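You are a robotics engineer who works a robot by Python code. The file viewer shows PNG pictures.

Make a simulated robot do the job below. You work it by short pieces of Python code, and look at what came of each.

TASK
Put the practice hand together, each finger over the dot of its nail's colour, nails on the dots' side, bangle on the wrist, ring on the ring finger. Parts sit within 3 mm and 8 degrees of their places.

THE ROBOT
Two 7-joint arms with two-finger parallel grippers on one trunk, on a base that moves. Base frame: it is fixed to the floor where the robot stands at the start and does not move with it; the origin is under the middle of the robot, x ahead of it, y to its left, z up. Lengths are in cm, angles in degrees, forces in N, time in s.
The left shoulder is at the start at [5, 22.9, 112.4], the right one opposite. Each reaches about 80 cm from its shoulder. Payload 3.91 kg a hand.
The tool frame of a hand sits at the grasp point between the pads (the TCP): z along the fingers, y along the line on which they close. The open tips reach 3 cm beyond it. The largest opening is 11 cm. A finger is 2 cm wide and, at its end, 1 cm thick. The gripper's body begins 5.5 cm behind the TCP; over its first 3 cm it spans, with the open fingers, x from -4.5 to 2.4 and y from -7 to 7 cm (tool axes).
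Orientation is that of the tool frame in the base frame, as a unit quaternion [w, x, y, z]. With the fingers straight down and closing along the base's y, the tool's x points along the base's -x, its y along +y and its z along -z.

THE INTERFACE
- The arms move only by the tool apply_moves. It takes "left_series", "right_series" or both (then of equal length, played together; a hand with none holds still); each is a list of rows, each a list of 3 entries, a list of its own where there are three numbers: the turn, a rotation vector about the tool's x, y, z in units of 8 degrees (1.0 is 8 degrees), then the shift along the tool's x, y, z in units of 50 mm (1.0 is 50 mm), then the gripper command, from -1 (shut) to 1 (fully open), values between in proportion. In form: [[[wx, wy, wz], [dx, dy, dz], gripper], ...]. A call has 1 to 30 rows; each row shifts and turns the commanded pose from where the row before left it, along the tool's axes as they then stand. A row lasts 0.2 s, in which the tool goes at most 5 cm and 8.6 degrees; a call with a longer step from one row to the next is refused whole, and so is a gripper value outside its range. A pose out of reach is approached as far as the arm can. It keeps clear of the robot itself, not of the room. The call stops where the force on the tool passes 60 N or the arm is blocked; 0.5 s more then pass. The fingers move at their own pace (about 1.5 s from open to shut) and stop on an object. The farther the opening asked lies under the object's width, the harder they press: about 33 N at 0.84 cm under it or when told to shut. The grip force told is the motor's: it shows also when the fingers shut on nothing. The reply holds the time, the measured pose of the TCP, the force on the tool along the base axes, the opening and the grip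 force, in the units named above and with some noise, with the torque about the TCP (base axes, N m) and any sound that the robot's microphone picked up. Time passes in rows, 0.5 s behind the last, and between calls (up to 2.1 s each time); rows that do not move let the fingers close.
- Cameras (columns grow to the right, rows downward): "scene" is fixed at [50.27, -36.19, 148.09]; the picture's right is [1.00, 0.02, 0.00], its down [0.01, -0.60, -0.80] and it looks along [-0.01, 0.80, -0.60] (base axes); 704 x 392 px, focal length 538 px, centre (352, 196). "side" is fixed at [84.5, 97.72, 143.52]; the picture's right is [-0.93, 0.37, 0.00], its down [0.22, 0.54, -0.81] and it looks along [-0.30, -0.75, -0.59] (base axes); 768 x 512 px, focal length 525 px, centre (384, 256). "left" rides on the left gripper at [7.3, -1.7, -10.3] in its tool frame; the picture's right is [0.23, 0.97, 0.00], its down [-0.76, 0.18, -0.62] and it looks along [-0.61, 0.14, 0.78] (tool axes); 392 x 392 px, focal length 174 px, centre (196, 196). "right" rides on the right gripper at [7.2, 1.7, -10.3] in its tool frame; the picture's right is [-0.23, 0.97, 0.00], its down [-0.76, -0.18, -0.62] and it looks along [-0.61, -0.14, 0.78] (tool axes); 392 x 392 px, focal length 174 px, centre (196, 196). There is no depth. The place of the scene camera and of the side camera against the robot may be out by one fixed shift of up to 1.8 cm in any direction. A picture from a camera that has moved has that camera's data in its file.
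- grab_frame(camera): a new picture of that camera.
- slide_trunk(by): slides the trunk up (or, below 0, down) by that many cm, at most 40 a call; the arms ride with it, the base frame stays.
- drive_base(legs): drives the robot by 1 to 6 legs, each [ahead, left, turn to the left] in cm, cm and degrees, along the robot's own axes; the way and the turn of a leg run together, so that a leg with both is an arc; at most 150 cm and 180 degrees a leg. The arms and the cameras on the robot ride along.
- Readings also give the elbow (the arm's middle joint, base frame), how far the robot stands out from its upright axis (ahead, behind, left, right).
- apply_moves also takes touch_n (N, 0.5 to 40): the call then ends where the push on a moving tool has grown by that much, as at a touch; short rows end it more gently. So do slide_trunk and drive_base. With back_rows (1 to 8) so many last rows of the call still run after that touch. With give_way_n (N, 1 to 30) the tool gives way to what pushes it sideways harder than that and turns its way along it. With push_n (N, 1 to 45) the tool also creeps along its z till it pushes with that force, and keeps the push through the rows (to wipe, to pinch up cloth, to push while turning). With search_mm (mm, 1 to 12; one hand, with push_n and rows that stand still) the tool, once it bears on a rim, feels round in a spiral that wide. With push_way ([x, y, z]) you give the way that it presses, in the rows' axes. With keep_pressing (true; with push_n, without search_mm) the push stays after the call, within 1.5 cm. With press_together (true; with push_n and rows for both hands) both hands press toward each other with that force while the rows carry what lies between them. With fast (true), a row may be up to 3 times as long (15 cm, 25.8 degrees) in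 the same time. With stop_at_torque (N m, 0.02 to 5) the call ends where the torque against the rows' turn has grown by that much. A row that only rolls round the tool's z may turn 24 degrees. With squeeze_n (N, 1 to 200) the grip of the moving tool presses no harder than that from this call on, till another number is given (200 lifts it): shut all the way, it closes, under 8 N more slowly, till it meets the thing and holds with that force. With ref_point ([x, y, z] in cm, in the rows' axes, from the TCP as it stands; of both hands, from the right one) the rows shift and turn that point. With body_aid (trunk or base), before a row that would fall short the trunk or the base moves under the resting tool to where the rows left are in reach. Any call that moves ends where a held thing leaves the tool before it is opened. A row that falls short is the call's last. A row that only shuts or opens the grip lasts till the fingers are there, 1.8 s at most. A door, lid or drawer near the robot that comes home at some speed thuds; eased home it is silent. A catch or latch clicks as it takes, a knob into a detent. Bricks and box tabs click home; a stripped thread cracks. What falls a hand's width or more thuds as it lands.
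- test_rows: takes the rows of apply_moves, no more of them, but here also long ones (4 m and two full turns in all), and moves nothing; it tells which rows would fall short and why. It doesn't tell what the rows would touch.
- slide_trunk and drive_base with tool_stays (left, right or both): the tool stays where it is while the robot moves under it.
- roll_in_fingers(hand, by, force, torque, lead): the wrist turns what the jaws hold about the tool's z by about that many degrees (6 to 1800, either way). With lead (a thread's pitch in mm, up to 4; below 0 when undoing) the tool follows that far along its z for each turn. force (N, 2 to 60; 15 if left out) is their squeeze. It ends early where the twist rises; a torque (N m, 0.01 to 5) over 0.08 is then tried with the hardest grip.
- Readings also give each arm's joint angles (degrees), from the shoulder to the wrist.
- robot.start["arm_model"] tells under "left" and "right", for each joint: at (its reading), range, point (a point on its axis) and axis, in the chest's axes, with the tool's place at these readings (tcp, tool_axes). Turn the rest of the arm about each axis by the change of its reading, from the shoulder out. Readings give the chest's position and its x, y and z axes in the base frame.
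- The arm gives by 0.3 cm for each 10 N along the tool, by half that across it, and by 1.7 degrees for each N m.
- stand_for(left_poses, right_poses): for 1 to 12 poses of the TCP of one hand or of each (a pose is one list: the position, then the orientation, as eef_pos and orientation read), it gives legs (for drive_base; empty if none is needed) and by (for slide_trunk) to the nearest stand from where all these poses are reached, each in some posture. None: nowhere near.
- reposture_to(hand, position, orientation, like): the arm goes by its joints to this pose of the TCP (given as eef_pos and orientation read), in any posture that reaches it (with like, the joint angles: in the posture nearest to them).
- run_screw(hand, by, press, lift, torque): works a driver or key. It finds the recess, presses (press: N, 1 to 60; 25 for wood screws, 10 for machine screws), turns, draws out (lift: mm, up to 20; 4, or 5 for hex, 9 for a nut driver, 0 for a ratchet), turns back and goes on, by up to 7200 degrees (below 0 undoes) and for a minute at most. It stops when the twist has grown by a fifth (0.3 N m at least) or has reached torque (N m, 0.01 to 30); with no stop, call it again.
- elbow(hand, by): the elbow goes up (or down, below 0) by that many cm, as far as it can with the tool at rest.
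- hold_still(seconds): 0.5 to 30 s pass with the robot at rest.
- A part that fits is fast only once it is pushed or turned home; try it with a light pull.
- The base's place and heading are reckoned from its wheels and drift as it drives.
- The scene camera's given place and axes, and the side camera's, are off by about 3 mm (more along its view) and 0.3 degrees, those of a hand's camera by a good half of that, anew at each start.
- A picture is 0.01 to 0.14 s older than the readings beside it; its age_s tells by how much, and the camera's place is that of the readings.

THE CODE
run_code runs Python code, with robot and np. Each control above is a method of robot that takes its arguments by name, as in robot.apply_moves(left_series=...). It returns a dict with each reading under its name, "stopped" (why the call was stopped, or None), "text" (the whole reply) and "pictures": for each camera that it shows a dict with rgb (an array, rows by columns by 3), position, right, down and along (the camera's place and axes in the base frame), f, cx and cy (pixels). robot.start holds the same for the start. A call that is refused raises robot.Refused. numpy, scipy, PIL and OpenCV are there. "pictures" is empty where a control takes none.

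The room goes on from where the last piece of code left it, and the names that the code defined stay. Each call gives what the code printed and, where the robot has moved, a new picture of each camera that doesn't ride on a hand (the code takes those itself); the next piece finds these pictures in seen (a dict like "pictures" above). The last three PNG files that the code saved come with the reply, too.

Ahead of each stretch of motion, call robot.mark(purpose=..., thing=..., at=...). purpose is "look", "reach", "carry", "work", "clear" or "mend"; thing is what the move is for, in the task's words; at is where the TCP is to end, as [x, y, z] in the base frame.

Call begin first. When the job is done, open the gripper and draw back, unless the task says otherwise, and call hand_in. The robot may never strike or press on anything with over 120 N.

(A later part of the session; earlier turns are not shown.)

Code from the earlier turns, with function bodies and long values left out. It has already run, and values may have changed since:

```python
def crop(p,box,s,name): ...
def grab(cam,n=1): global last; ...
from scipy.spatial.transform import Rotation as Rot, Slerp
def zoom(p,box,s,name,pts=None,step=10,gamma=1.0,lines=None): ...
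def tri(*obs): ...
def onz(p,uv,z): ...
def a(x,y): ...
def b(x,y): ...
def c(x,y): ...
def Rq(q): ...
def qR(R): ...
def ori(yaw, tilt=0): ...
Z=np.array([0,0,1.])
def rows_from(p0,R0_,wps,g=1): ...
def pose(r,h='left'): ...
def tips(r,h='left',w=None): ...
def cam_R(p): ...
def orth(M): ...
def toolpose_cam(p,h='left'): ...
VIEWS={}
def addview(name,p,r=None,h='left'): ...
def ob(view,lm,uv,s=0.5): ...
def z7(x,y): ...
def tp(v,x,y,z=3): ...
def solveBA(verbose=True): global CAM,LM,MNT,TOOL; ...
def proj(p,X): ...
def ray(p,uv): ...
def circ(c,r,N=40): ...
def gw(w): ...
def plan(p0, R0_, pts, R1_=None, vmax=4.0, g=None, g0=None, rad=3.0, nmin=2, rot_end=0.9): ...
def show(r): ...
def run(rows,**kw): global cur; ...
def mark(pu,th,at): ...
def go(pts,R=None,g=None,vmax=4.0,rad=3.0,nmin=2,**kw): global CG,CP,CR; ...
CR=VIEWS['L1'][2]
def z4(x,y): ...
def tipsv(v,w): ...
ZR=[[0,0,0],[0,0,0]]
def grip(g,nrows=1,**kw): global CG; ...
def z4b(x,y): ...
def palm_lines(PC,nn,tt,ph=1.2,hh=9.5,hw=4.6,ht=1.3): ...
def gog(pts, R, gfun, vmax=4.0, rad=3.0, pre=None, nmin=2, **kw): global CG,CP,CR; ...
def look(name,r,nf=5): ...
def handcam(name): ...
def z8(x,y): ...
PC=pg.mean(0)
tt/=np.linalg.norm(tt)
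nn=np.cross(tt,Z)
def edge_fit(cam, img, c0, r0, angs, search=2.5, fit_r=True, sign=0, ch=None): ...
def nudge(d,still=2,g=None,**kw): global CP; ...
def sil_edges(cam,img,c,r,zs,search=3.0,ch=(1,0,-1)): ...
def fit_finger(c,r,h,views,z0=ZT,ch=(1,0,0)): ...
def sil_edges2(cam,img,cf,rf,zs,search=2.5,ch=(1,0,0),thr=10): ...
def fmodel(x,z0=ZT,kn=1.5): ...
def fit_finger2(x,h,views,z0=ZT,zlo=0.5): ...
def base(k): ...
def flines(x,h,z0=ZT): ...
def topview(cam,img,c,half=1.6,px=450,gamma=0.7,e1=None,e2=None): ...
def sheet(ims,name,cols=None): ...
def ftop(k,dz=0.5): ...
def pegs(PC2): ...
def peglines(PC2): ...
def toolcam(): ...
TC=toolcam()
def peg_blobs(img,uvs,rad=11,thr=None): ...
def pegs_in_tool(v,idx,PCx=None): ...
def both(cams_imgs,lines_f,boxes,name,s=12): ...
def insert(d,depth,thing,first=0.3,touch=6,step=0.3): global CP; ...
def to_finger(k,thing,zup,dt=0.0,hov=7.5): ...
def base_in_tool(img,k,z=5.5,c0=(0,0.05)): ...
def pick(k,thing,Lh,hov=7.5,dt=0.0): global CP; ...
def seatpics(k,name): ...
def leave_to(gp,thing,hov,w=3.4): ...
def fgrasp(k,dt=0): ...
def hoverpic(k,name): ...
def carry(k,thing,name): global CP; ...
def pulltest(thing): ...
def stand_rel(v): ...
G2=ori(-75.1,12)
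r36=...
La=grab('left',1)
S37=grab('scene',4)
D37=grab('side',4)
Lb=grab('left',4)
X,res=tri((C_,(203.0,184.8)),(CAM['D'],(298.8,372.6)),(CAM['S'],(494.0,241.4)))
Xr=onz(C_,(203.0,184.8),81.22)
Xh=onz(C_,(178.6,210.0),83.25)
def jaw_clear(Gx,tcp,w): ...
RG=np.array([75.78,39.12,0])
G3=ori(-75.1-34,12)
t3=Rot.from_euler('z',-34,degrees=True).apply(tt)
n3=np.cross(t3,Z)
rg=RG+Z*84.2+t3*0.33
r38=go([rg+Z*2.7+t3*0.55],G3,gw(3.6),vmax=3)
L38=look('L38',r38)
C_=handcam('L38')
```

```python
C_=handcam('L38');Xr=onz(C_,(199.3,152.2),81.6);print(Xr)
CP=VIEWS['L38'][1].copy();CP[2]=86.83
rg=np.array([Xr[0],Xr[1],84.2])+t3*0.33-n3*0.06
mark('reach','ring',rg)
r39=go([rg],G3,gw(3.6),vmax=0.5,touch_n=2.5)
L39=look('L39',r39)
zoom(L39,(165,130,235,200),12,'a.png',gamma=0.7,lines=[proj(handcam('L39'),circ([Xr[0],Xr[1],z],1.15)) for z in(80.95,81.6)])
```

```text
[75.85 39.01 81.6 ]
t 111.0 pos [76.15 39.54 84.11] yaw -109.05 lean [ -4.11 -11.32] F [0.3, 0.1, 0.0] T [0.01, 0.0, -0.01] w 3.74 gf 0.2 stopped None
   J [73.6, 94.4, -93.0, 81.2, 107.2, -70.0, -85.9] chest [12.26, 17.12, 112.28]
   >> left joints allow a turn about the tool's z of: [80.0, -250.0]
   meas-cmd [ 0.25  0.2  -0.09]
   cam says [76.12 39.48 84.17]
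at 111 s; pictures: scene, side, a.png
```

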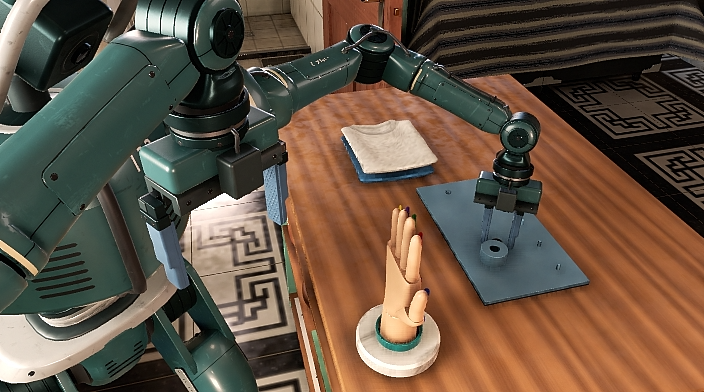

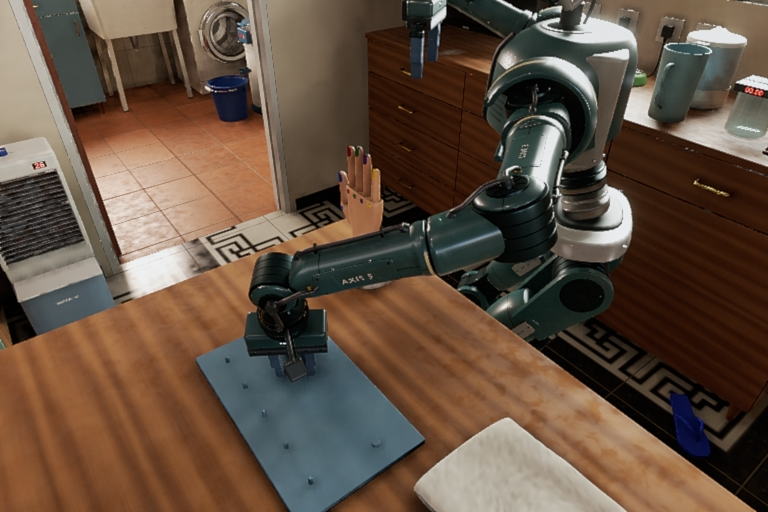

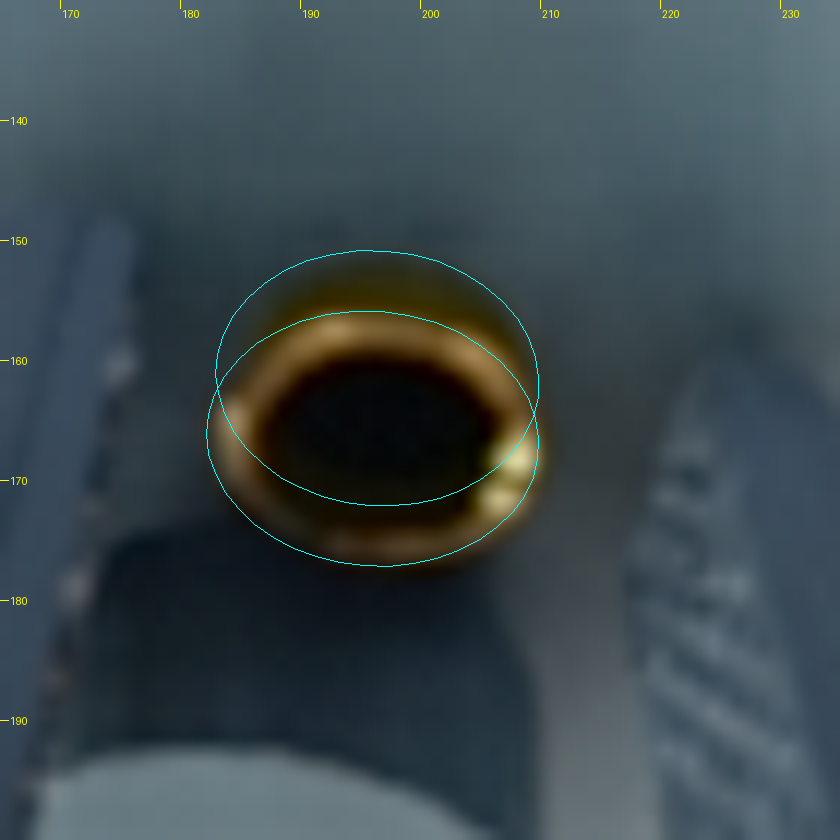

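```python
CP=VIEWS['L39'][1].copy();d=np.array([-0.2,-0.16,-0.03])
mark('reach','ring',CP+d)
r40=run([[[0,0,0],[float(x) for x in CR.inv().apply(d)/5],gw(3.1)],ZR+[-1]],squeeze_n=5);CP=CP+d;CG=-1
L40=look('L40',r40)
zoom(L40,(165,130,235,200),12,'a.png',gamma=0.7,lines=[proj(handcam('L40'),circ([Xr[0],Xr[1],z],1.15)) for z in(80.95,81.6)])
PP=np.array([55.47,18.30,97.6])
hv=PP+Z*(8.4+0.8+3.2)+tt*0.33
pts=[CP+Z*14+t3*1,hv+nn*3+tt*6+Z*1.5,hv]
print(hv,robot.test_rows(left_series=plan(CP,CR,pts,G2,3.5,-1,rad=[6,5]))['text'])
```

```text
t 112.4 pos [75.87 39.25 84.26] yaw -109.05 lean [ -4.11 -11.32] F [-0.6, -0.1, -0.1] T [-0.02, 0.01, 0.01] w 2.06 gf 7.1 stopped None
   J [73.5, 94.6, -92.9, 82.2, 106.9, -69.7, -85.2] chest [12.25, 17.12, 112.28]
   >> left joints allow a turn about the tool's z of: [80.0, -250.0]
   cam says [75.81 39.03 84.23]
[ 55.39  18.62 110.  ] every row is in reach
at 112 s; pictures: scene, side, a.png
```

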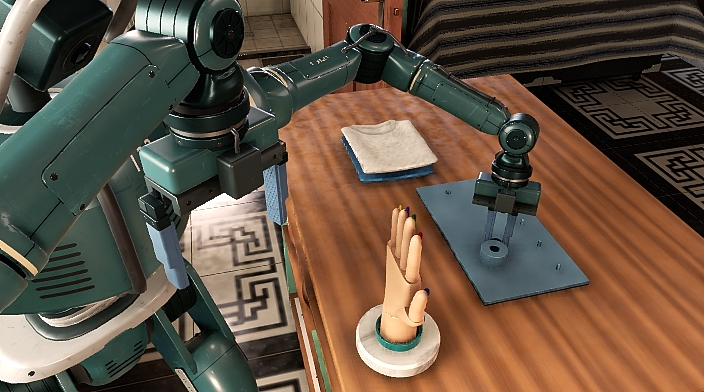

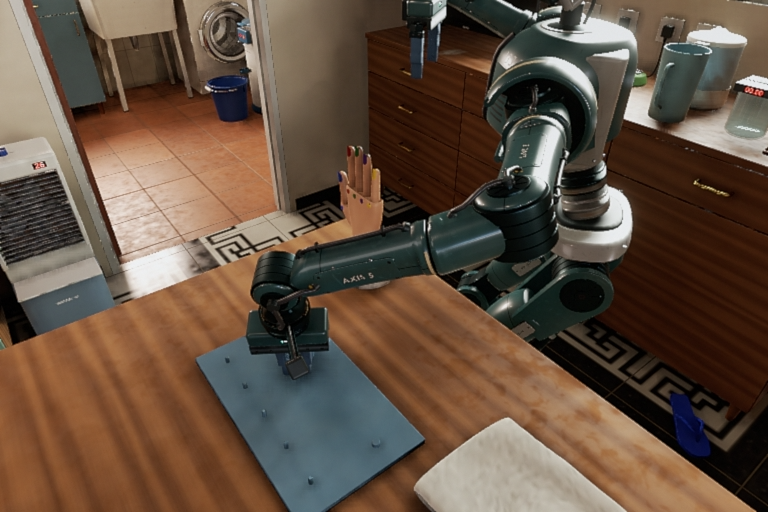

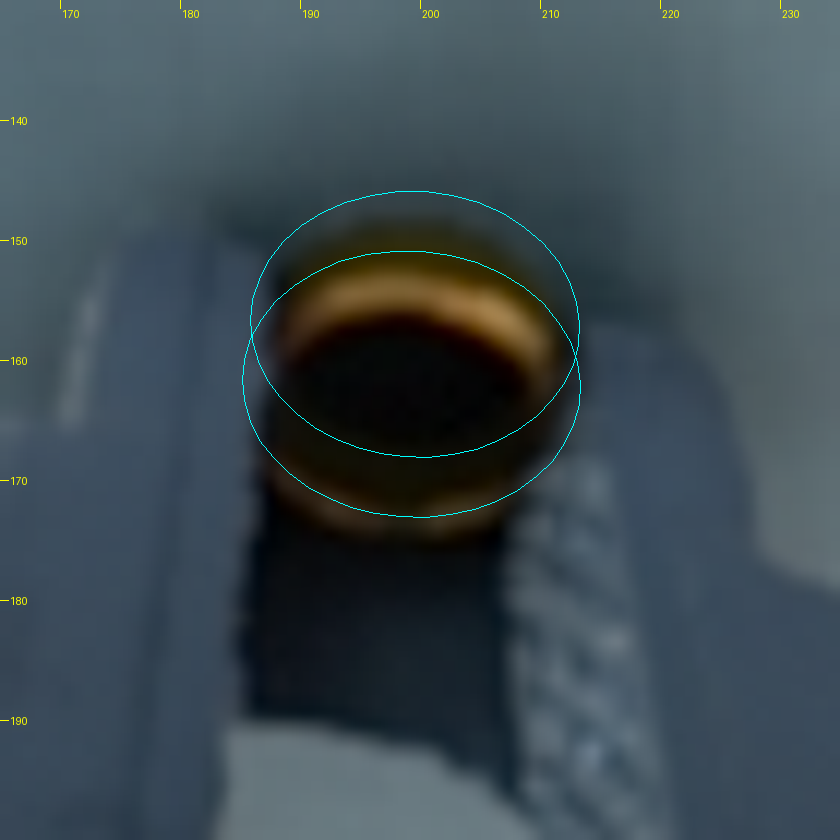

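```python
CP=np.array([75.9,39.25,84.18])
o,dd=ray(TC,(198.9,163.8));o=G2.apply(o);dd=G2.apply(dd);ring_top=o+dd*(-2.6-o[2])/dd[2];print('ring top from TCP (n,t,z)',ring_top@nn,ring_top@tt,ring_top[2])
PP=np.array([55.51,18.29,97.6])
hv=PP+tt*0.05-ring_top;hv[2]=110.1
mark('carry','ring',[hv[0],hv[1],101.0])
r41=go([CP+Z*14+t3*1,hv+nn*3+tt*6+Z*2,hv],G2,-1,rad=[6,5],vmax=3.5)
L41=look('L41',r41,6);S41=grab('scene',6);D41=grab('side',6);R41=grab('right',5);print(r41['left_elbow'])
def ringlines(v): c_=VIEWS[v][1]+ring_top;return [circ(c_,1.13),circ(c_-Z*.65,1.13)]
def fl(): return [np.array([PP,PP+Z*8.1]),circ(PP,0.83),circ(PP+Z*7.2,0.68)]
sheet([zoom(L41,(175,105,225,185),11,'a.png',gamma=0.7),zoom(L41,(175,105,225,185),11,'a.png',gamma=0.7,lines=[proj(handcam('L41'),l) for l in ringlines('L41')+fl()])],'a.png')
sheet([zoom(S41,(380,180,425,230),15,'b.png',gamma=0.8,lines=[proj(CAM['S'],[PP,PP+Z*11])]),zoom(D41,(345,125,390,175),15,'b.png',gamma=0.7,lines=[proj(CAM['D'],[PP,PP+Z*11])])],'b.png')
```

```text
ring top from TCP (n,t,z) 0.05430574846367833 -0.1955957678588115 -2.5999999999999996
t 116.0 pos [ 55.35  18.49 109.94] yaw -75.05 lean [  3.02 -11.23] F [0.4, -0.1, -0.3] T [0.01, -0.01, -0.02] w 2.06 gf 5.9 stopped None
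   J [96.2, 78.6, -58.8, 129.5, 111.9, -106.2, 22.2] chest [12.25, 17.11, 112.29]
   >> left joints allow a turn about the tool's z of: [190.0, -150.0]
   meas-cmd [-0.04 -0.02 -0.16]
   cam says [ 55.12  18.42 110.05]
[56.69, 48.36, 114.0]
at 116 s; pictures: scene, side, a.png, b.png
```

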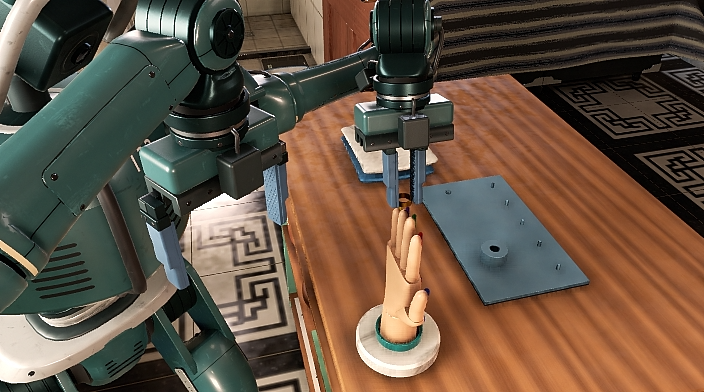

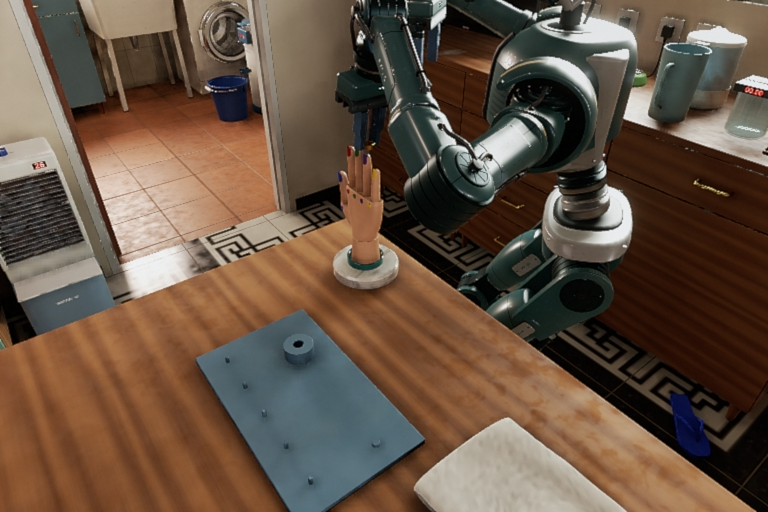

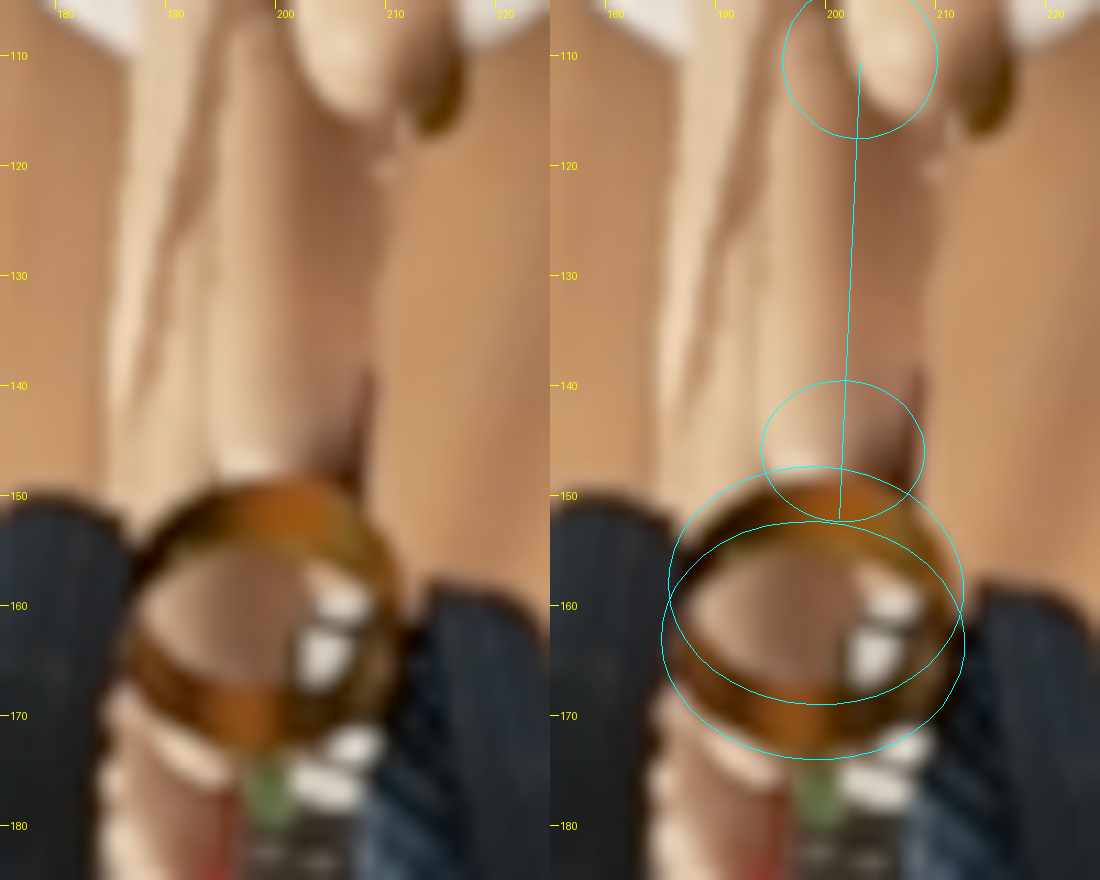

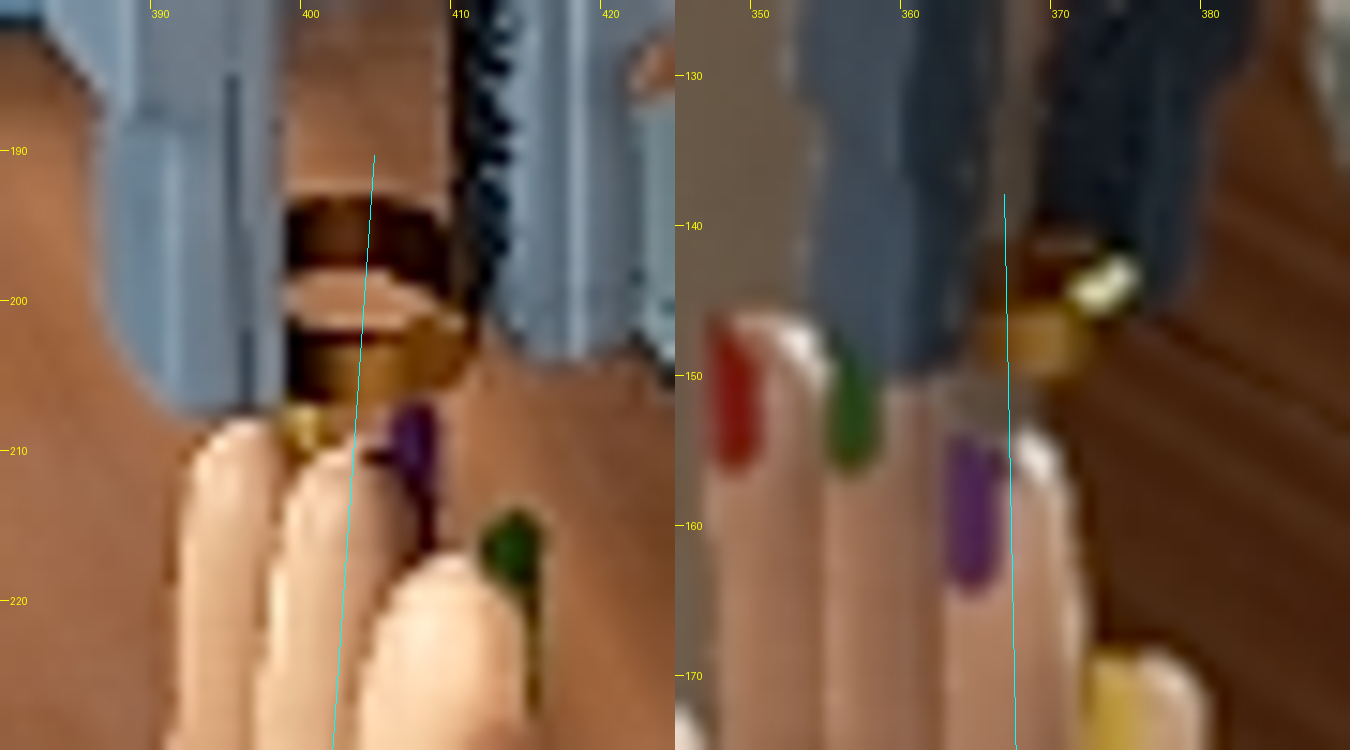

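```python
C_=handcam('L41')
print(edge_fit(C_,L41['rgb'],np.array([55.76,17.17,82.1]),6.5,np.r_[np.arange(-40,40,3),np.arange(150,260,3)],sign=-1,ch=[0,0,1]))
rc,e1=tri((CAM['S'],(403.5,200.0)),(CAM['D'],(368.0,145.5)));dm,e2=tri((CAM['S'],(403.7,214.6)),(CAM['D'],(366.9,157.2)))
nl,e3=tri((CAM['S'],(407.6,206.7)),(CAM['D'],(363.8,153.6)))
print(rc,e1,dm,e2,nl,e3,'ring-dome n,t',(rc-dm)@nn,(rc-dm)@tt,'ring-nail',(rc-nl)@nn,(rc-nl)@tt,'model ring',VIEWS['L41'][1]+ring_top-Z*.33)
u=proj(CAM['R1'],PP+Z*9);print(u)
zoom(R41,(330,80,392,190),9,'a.png',gamma=0.8,lines=[proj(CAM['R1'],[PP,PP+Z*11])])
zoom(L41,(150,10,270,200),5,'b.png',gamma=0.7,lines=[proj(C_,l) for l in fl()+[circ([55.76,17.17,82.1],6.52),circ(PP+tt*2.3,0.78)]])
c0=PP+Z*9.55
sheet([zoom(S41,(390,188,420,222),22,'c.png',gamma=0.7,lines=[proj(CAM['S'],circ(rc+Z*dz,1.12)) for dz in(-.3,.3)]),zoom(D41,(352,132,382,166),22,'c.png',gamma=0.55,lines=[proj(CAM['D'],circ(rc+Z*dz,1.12)) for dz in(-.3,.3)])],'c.png')
```

```text
(array([55.73, 17.1 , 82.1 ]), np.float64(6.537), np.float64(0.02))
[ 55.35  18.17 107.16] [array([-0.3, -0.1]), array([-0.2,  0. ])] [ 55.5   17.94 104.93] [array([-0.2, -0. ]), array([-0.2,  0. ])] [ 56.08  18.33 105.9 ] [array([0.6, 0.2]), array([ 0.4, -0.1])] ring-dome n,t -0.08263089358948364 0.25921101439747135 ring-nail -0.7484119874039238 0.02906690656106095 model ring [ 55.34  18.28 107.06]
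[420.06 118.38]
at 116 s; pictures: a.png, b.png, c.png
```

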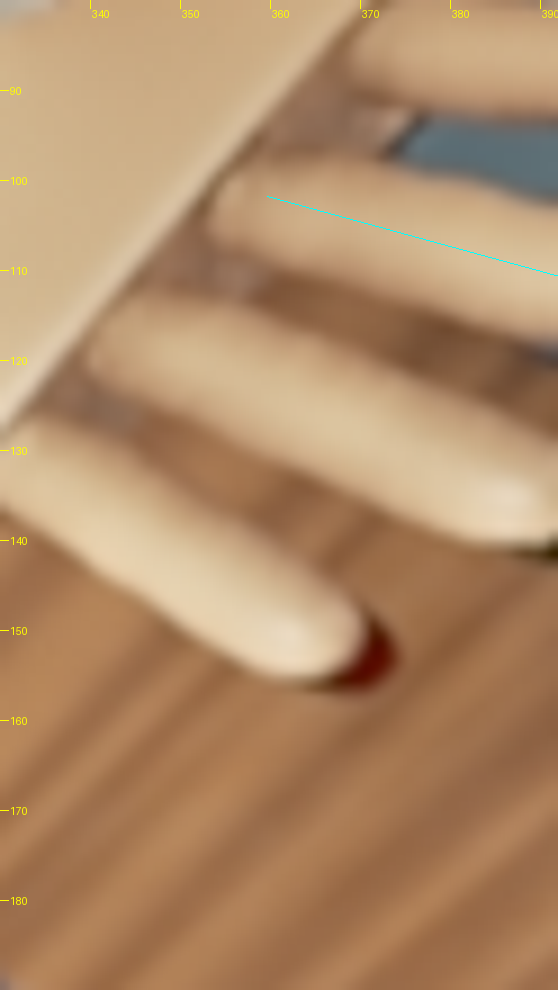

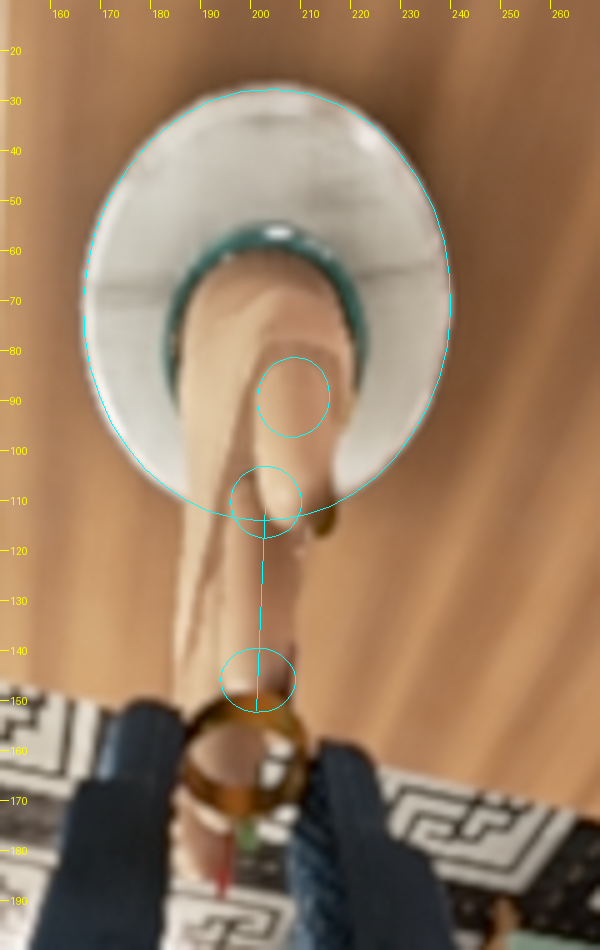

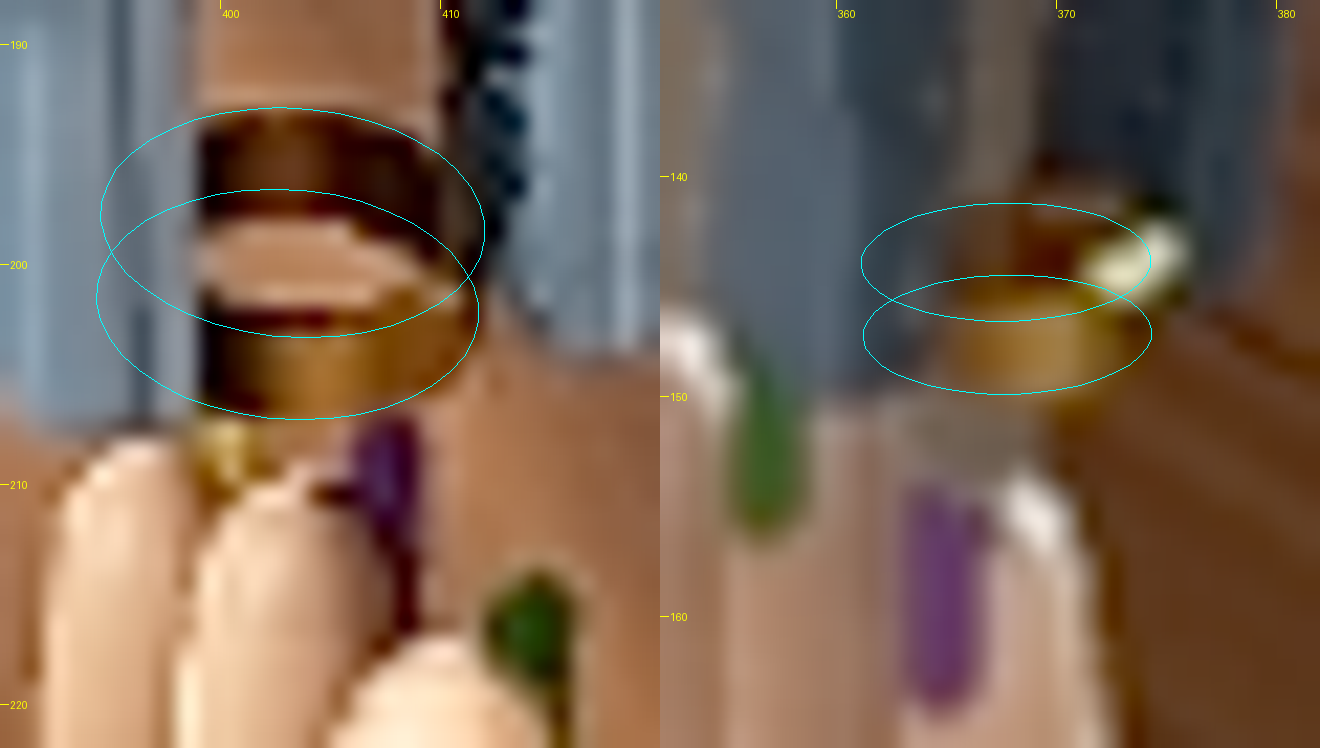

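```python
CP=np.array([55.25,18.47,110.0])
r42=insert(nn*0.16-tt*0.12,3.6,'ring',first=0.3,touch=2.5,step=0.4)
L42=look('L42',r42,6);S42=grab('scene',5);D42=grab('side',5);R42=grab('right',4)
def ringpics(v,L,S,D):
    sheet([zoom(L,(175,125,225,205),10,'a.png',gamma=0.65),zoom(L,(175,125,225,205),10,'a.png',gamma=0.65,lines=[proj(handcam(v),l) for l in ringlines(v)+fl()])],'a.png')
    sheet([zoom(S,(380,195,425,275),10,'b.png',gamma=0.8),zoom(D,(345,135,390,215),10,'b.png',gamma=0.7)],'b.png')
ringpics('L42',L42,S42,D42)
```

```text
t 118.4 pos [ 55.47  18.44 106.42] yaw -75.21 lean [  2.93 -11.32] F [0.5, -0.5, 0.2] T [0.02, 0.01, 0.03] w 2.06 gf 6.2 stopped None
   J [91.2, 82.0, -61.1, 132.9, 107.4, -100.4, 20.0] chest [12.25, 17.12, 112.29]
   >> left joints allow a turn about the tool's z of: [190.0, -150.0]
   cam says [ 55.39  18.38 106.47]
at 118 s; pictures: scene, side, a.png, b.png
```

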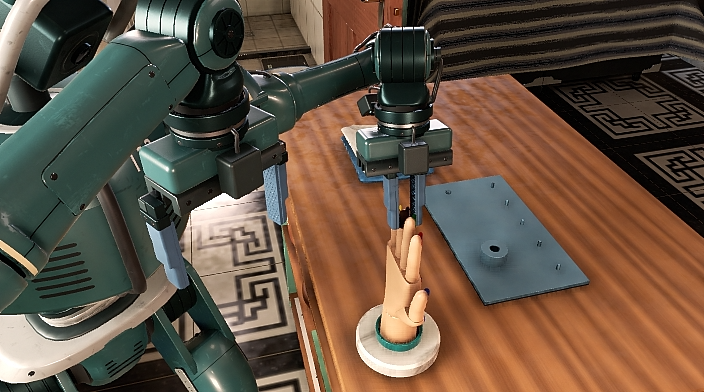

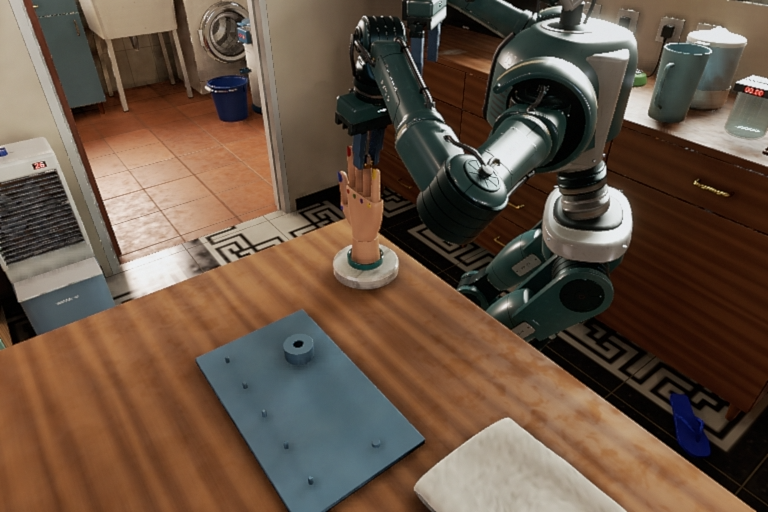

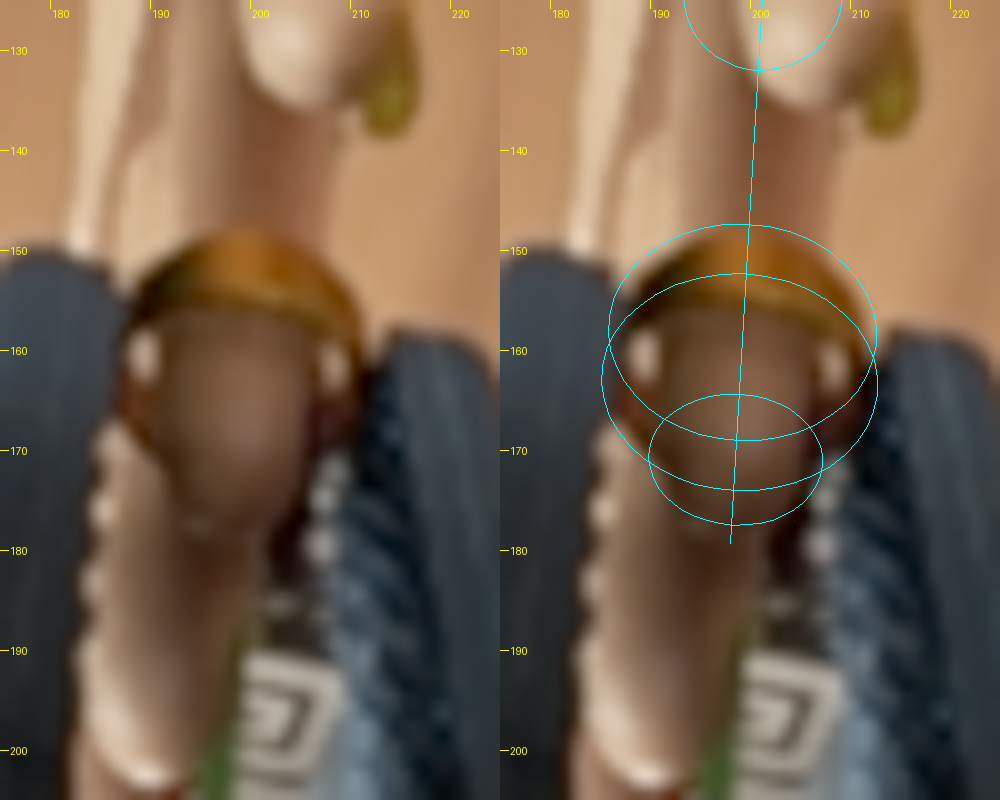

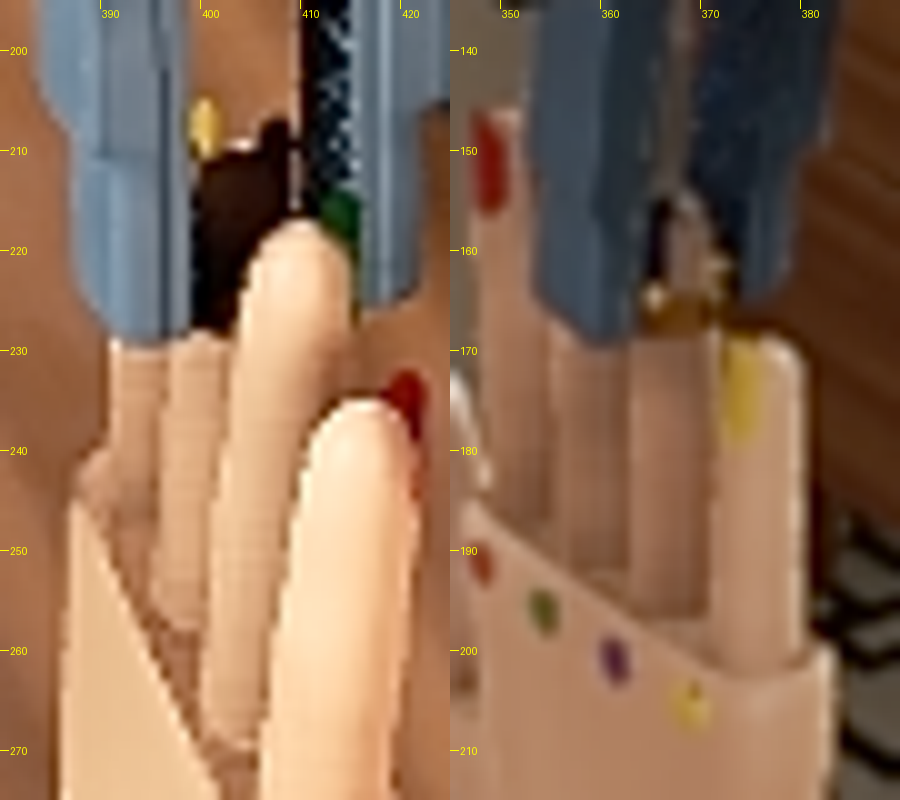

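```python
tg=CP-Z*5.4-tt*0.04
mark('carry','ring',tg)
r43=go([tg],G2,-1,vmax=0.4,touch_n=2.5)
L43=look('L43',r43,6);S43=grab('scene',5);D43=grab('side',5);R43=grab('right',4)
ringpics('L43',L43,S43,D43);zoom(R43,(320,70,392,165),9,'c.png',gamma=0.8)
```

```text
t 122.0 pos [ 55.45  18.43 100.96] yaw -75.04 lean [  2.88 -11.41] F [0.4, 0.6, -0.4] T [0.02, -0.02, 0.01] w 2.06 gf 6.5 stopped None
   J [83.7, 86.1, -65.7, 137.0, 99.4, -91.2, 18.0] chest [12.25, 17.12, 112.29]
   >> left joints allow a turn about the tool's z of: [190.0, -150.0]
   meas-cmd [ 0.    0.07 -0.04]
   cam says [ 55.48  18.45 101.07]
at 122 s; pictures: scene, side, a.png, b.png, c.png
```

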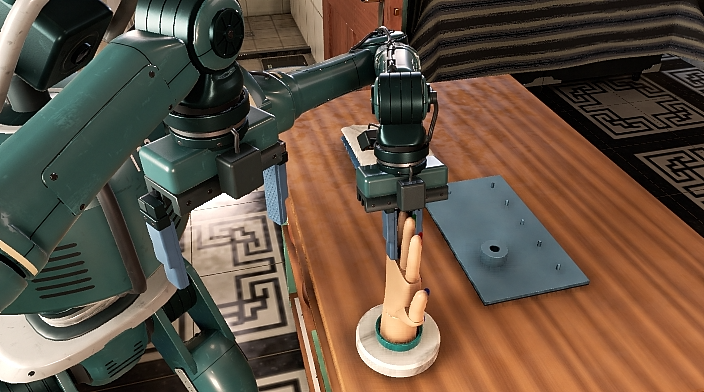

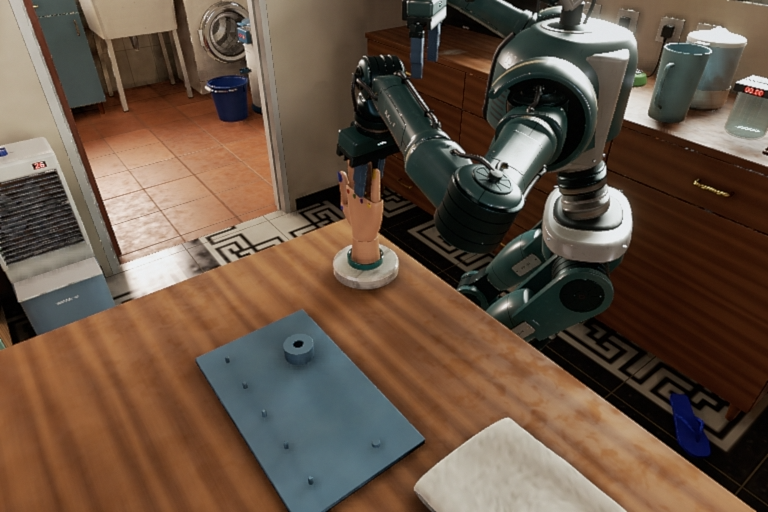

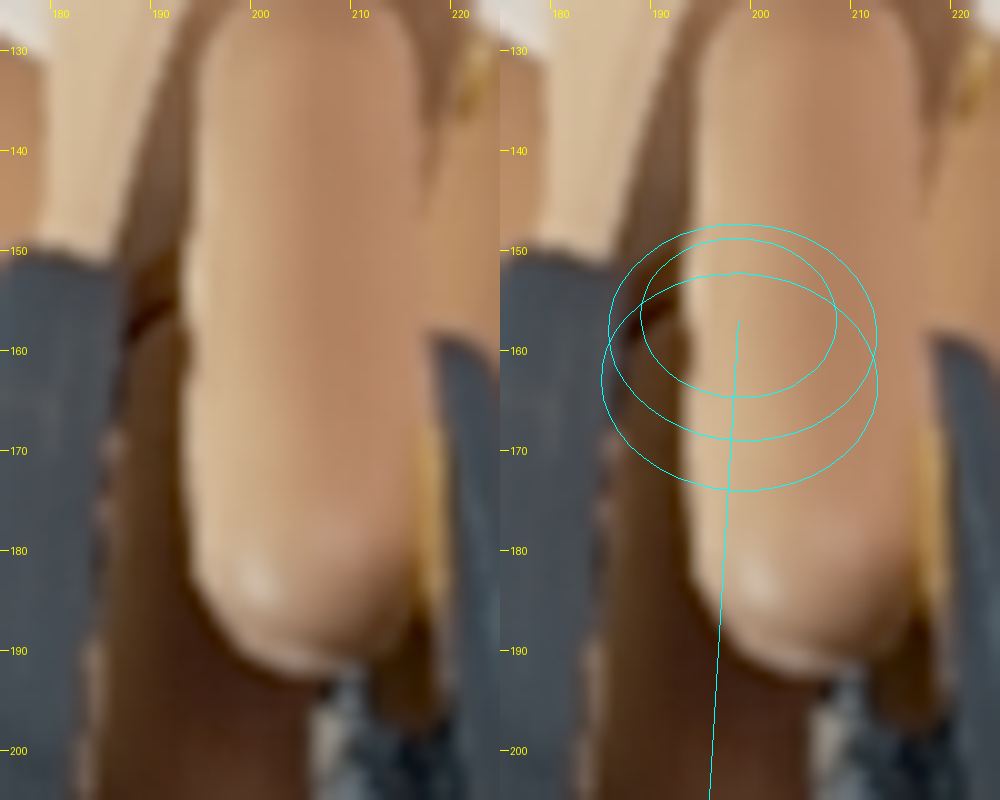

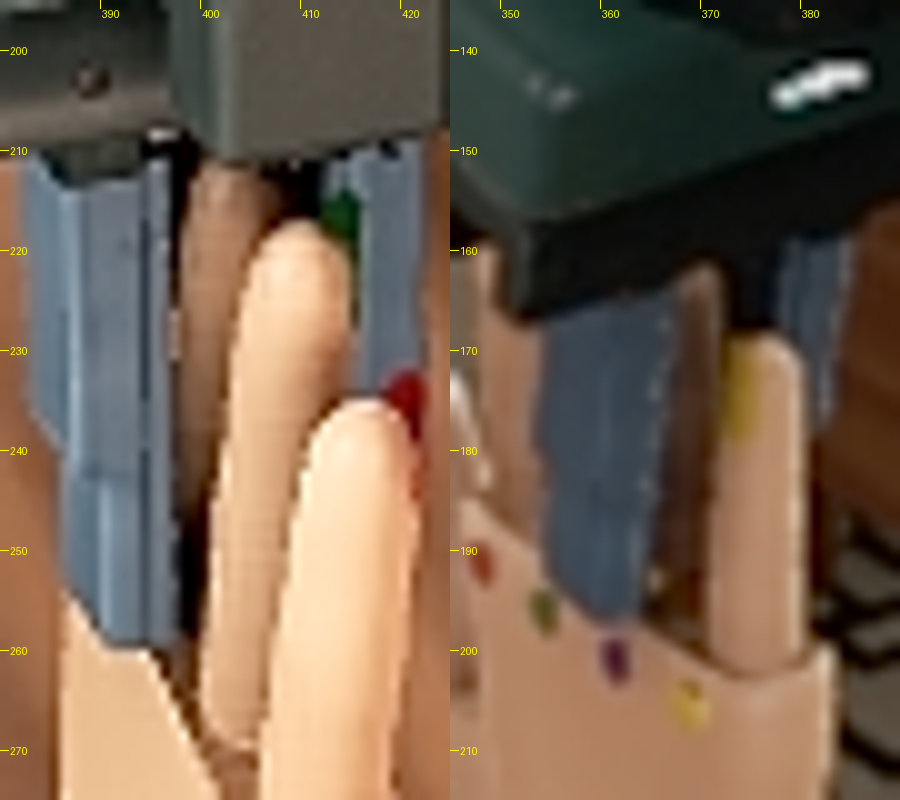

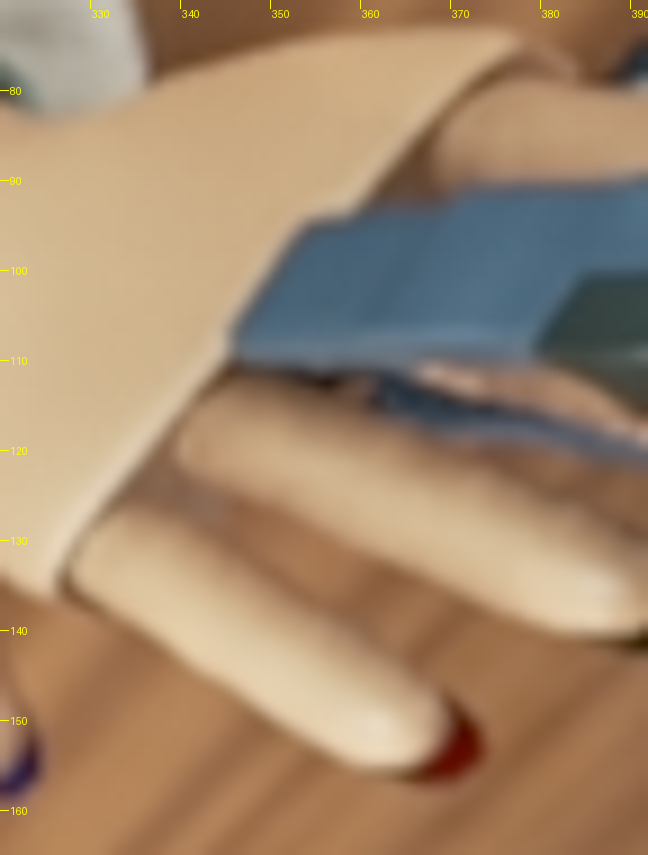

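```python
mark('carry','ring',CP-Z*0.25)
r44=run([[[0,0,0],[float(x) for x in CR.inv().apply(-Z*0.15)/5],-1]]*3,touch_n=2)
CP[2]=pose(r44)[0][2]
if 'pop' not in r44['text']:
    end=CP+Z*13+tt*14+nn*5
    pts=[CP+Z*8+tt*4.5,end]
    print(robot.test_rows(left_series=plan(CP,CR,pts,G2,3.5,-1,rad=[4]))['text'])
    mark('clear','ring',end)
    grip(gw(4.2))
    r45=gog(pts,G2,lambda p:1.0,rad=[4],vmax=3.5)
    L45=look('L45',r45,6);S45=grab('scene',6);D45=grab('side',6);R45=grab('right',5)
    zoom(L45,(70,70,230,225),7,'a.png',gamma=0.8)
    sheet([zoom(S45,(350,195,450,385),5,'b.png'),zoom(D45,(325,130,410,295),6,'b.png')],'b.png');zoom(R45,(260,50,392,170),8,'c.png',gamma=0.9)
```

```text
t 123.0 pos [ 55.45  18.41 100.93] yaw -75.04 lean [  2.88 -11.41] F [0.2, 0.9, 0.2] T [0.02, -0.03, 0.01] w 2.06 gf 6.1 stopped stopped in row 2 (left hand): the force on the tool changed by as much as was asked; the commanded pose now lies on the row's line, as far along as the tool got
   J [83.6, 86.1, -65.7, 137.0, 99.4, -91.2, 18.0] chest [12.25, 17.12, 112.29]
   >> left joints allow a turn about the tool's z of: [190.0, -150.0]
   >> stopped in row 2 (left hand): the force on the tool changed by as much as was asked; the commanded pose now lies on the row's line, as far along as the tool got
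every row is in reach
t 123.5 pos [ 55.45  18.41 100.93] yaw -75.04 lean [  2.88 -11.41] F [-0.5, -0.9, -0.4] T [0.01, -0.01, -0.01] w 4.16 gf 0.0 stopped None
   J [83.6, 86.1, -65.7, 137.0, 99.4, -91.2, 18.1] chest [12.25, 17.12, 112.29]
   >> left_mean force: [-0.25, 0.13, 0.03]
   >> left joints allow a turn about the tool's z of: [190.0, -150.0]
t 125.5 pos [ 56.66  33.34 114.19] yaw -75.21 lean [  2.95 -11.48] F [-0.4, -0.3, 0.0] T [-0.03, 0.0, -0.03] w 11.0 gf 0.1 stopped None
   J [89.5, 105.5, -43.3, 123.1, 121.2, -115.2, -5.3] chest [12.25, 17.11, 112.3]
   >> left joints allow a turn about the tool's z of: [160.0, -210.0]
   meas-cmd [-0.06  0.17  0.26] elbow [45.43, 58.5, 113.82]
   cam says [ 56.65  33.22 114.14]
at 126 s; pictures: scene, side, a.png, b.png, c.png
```

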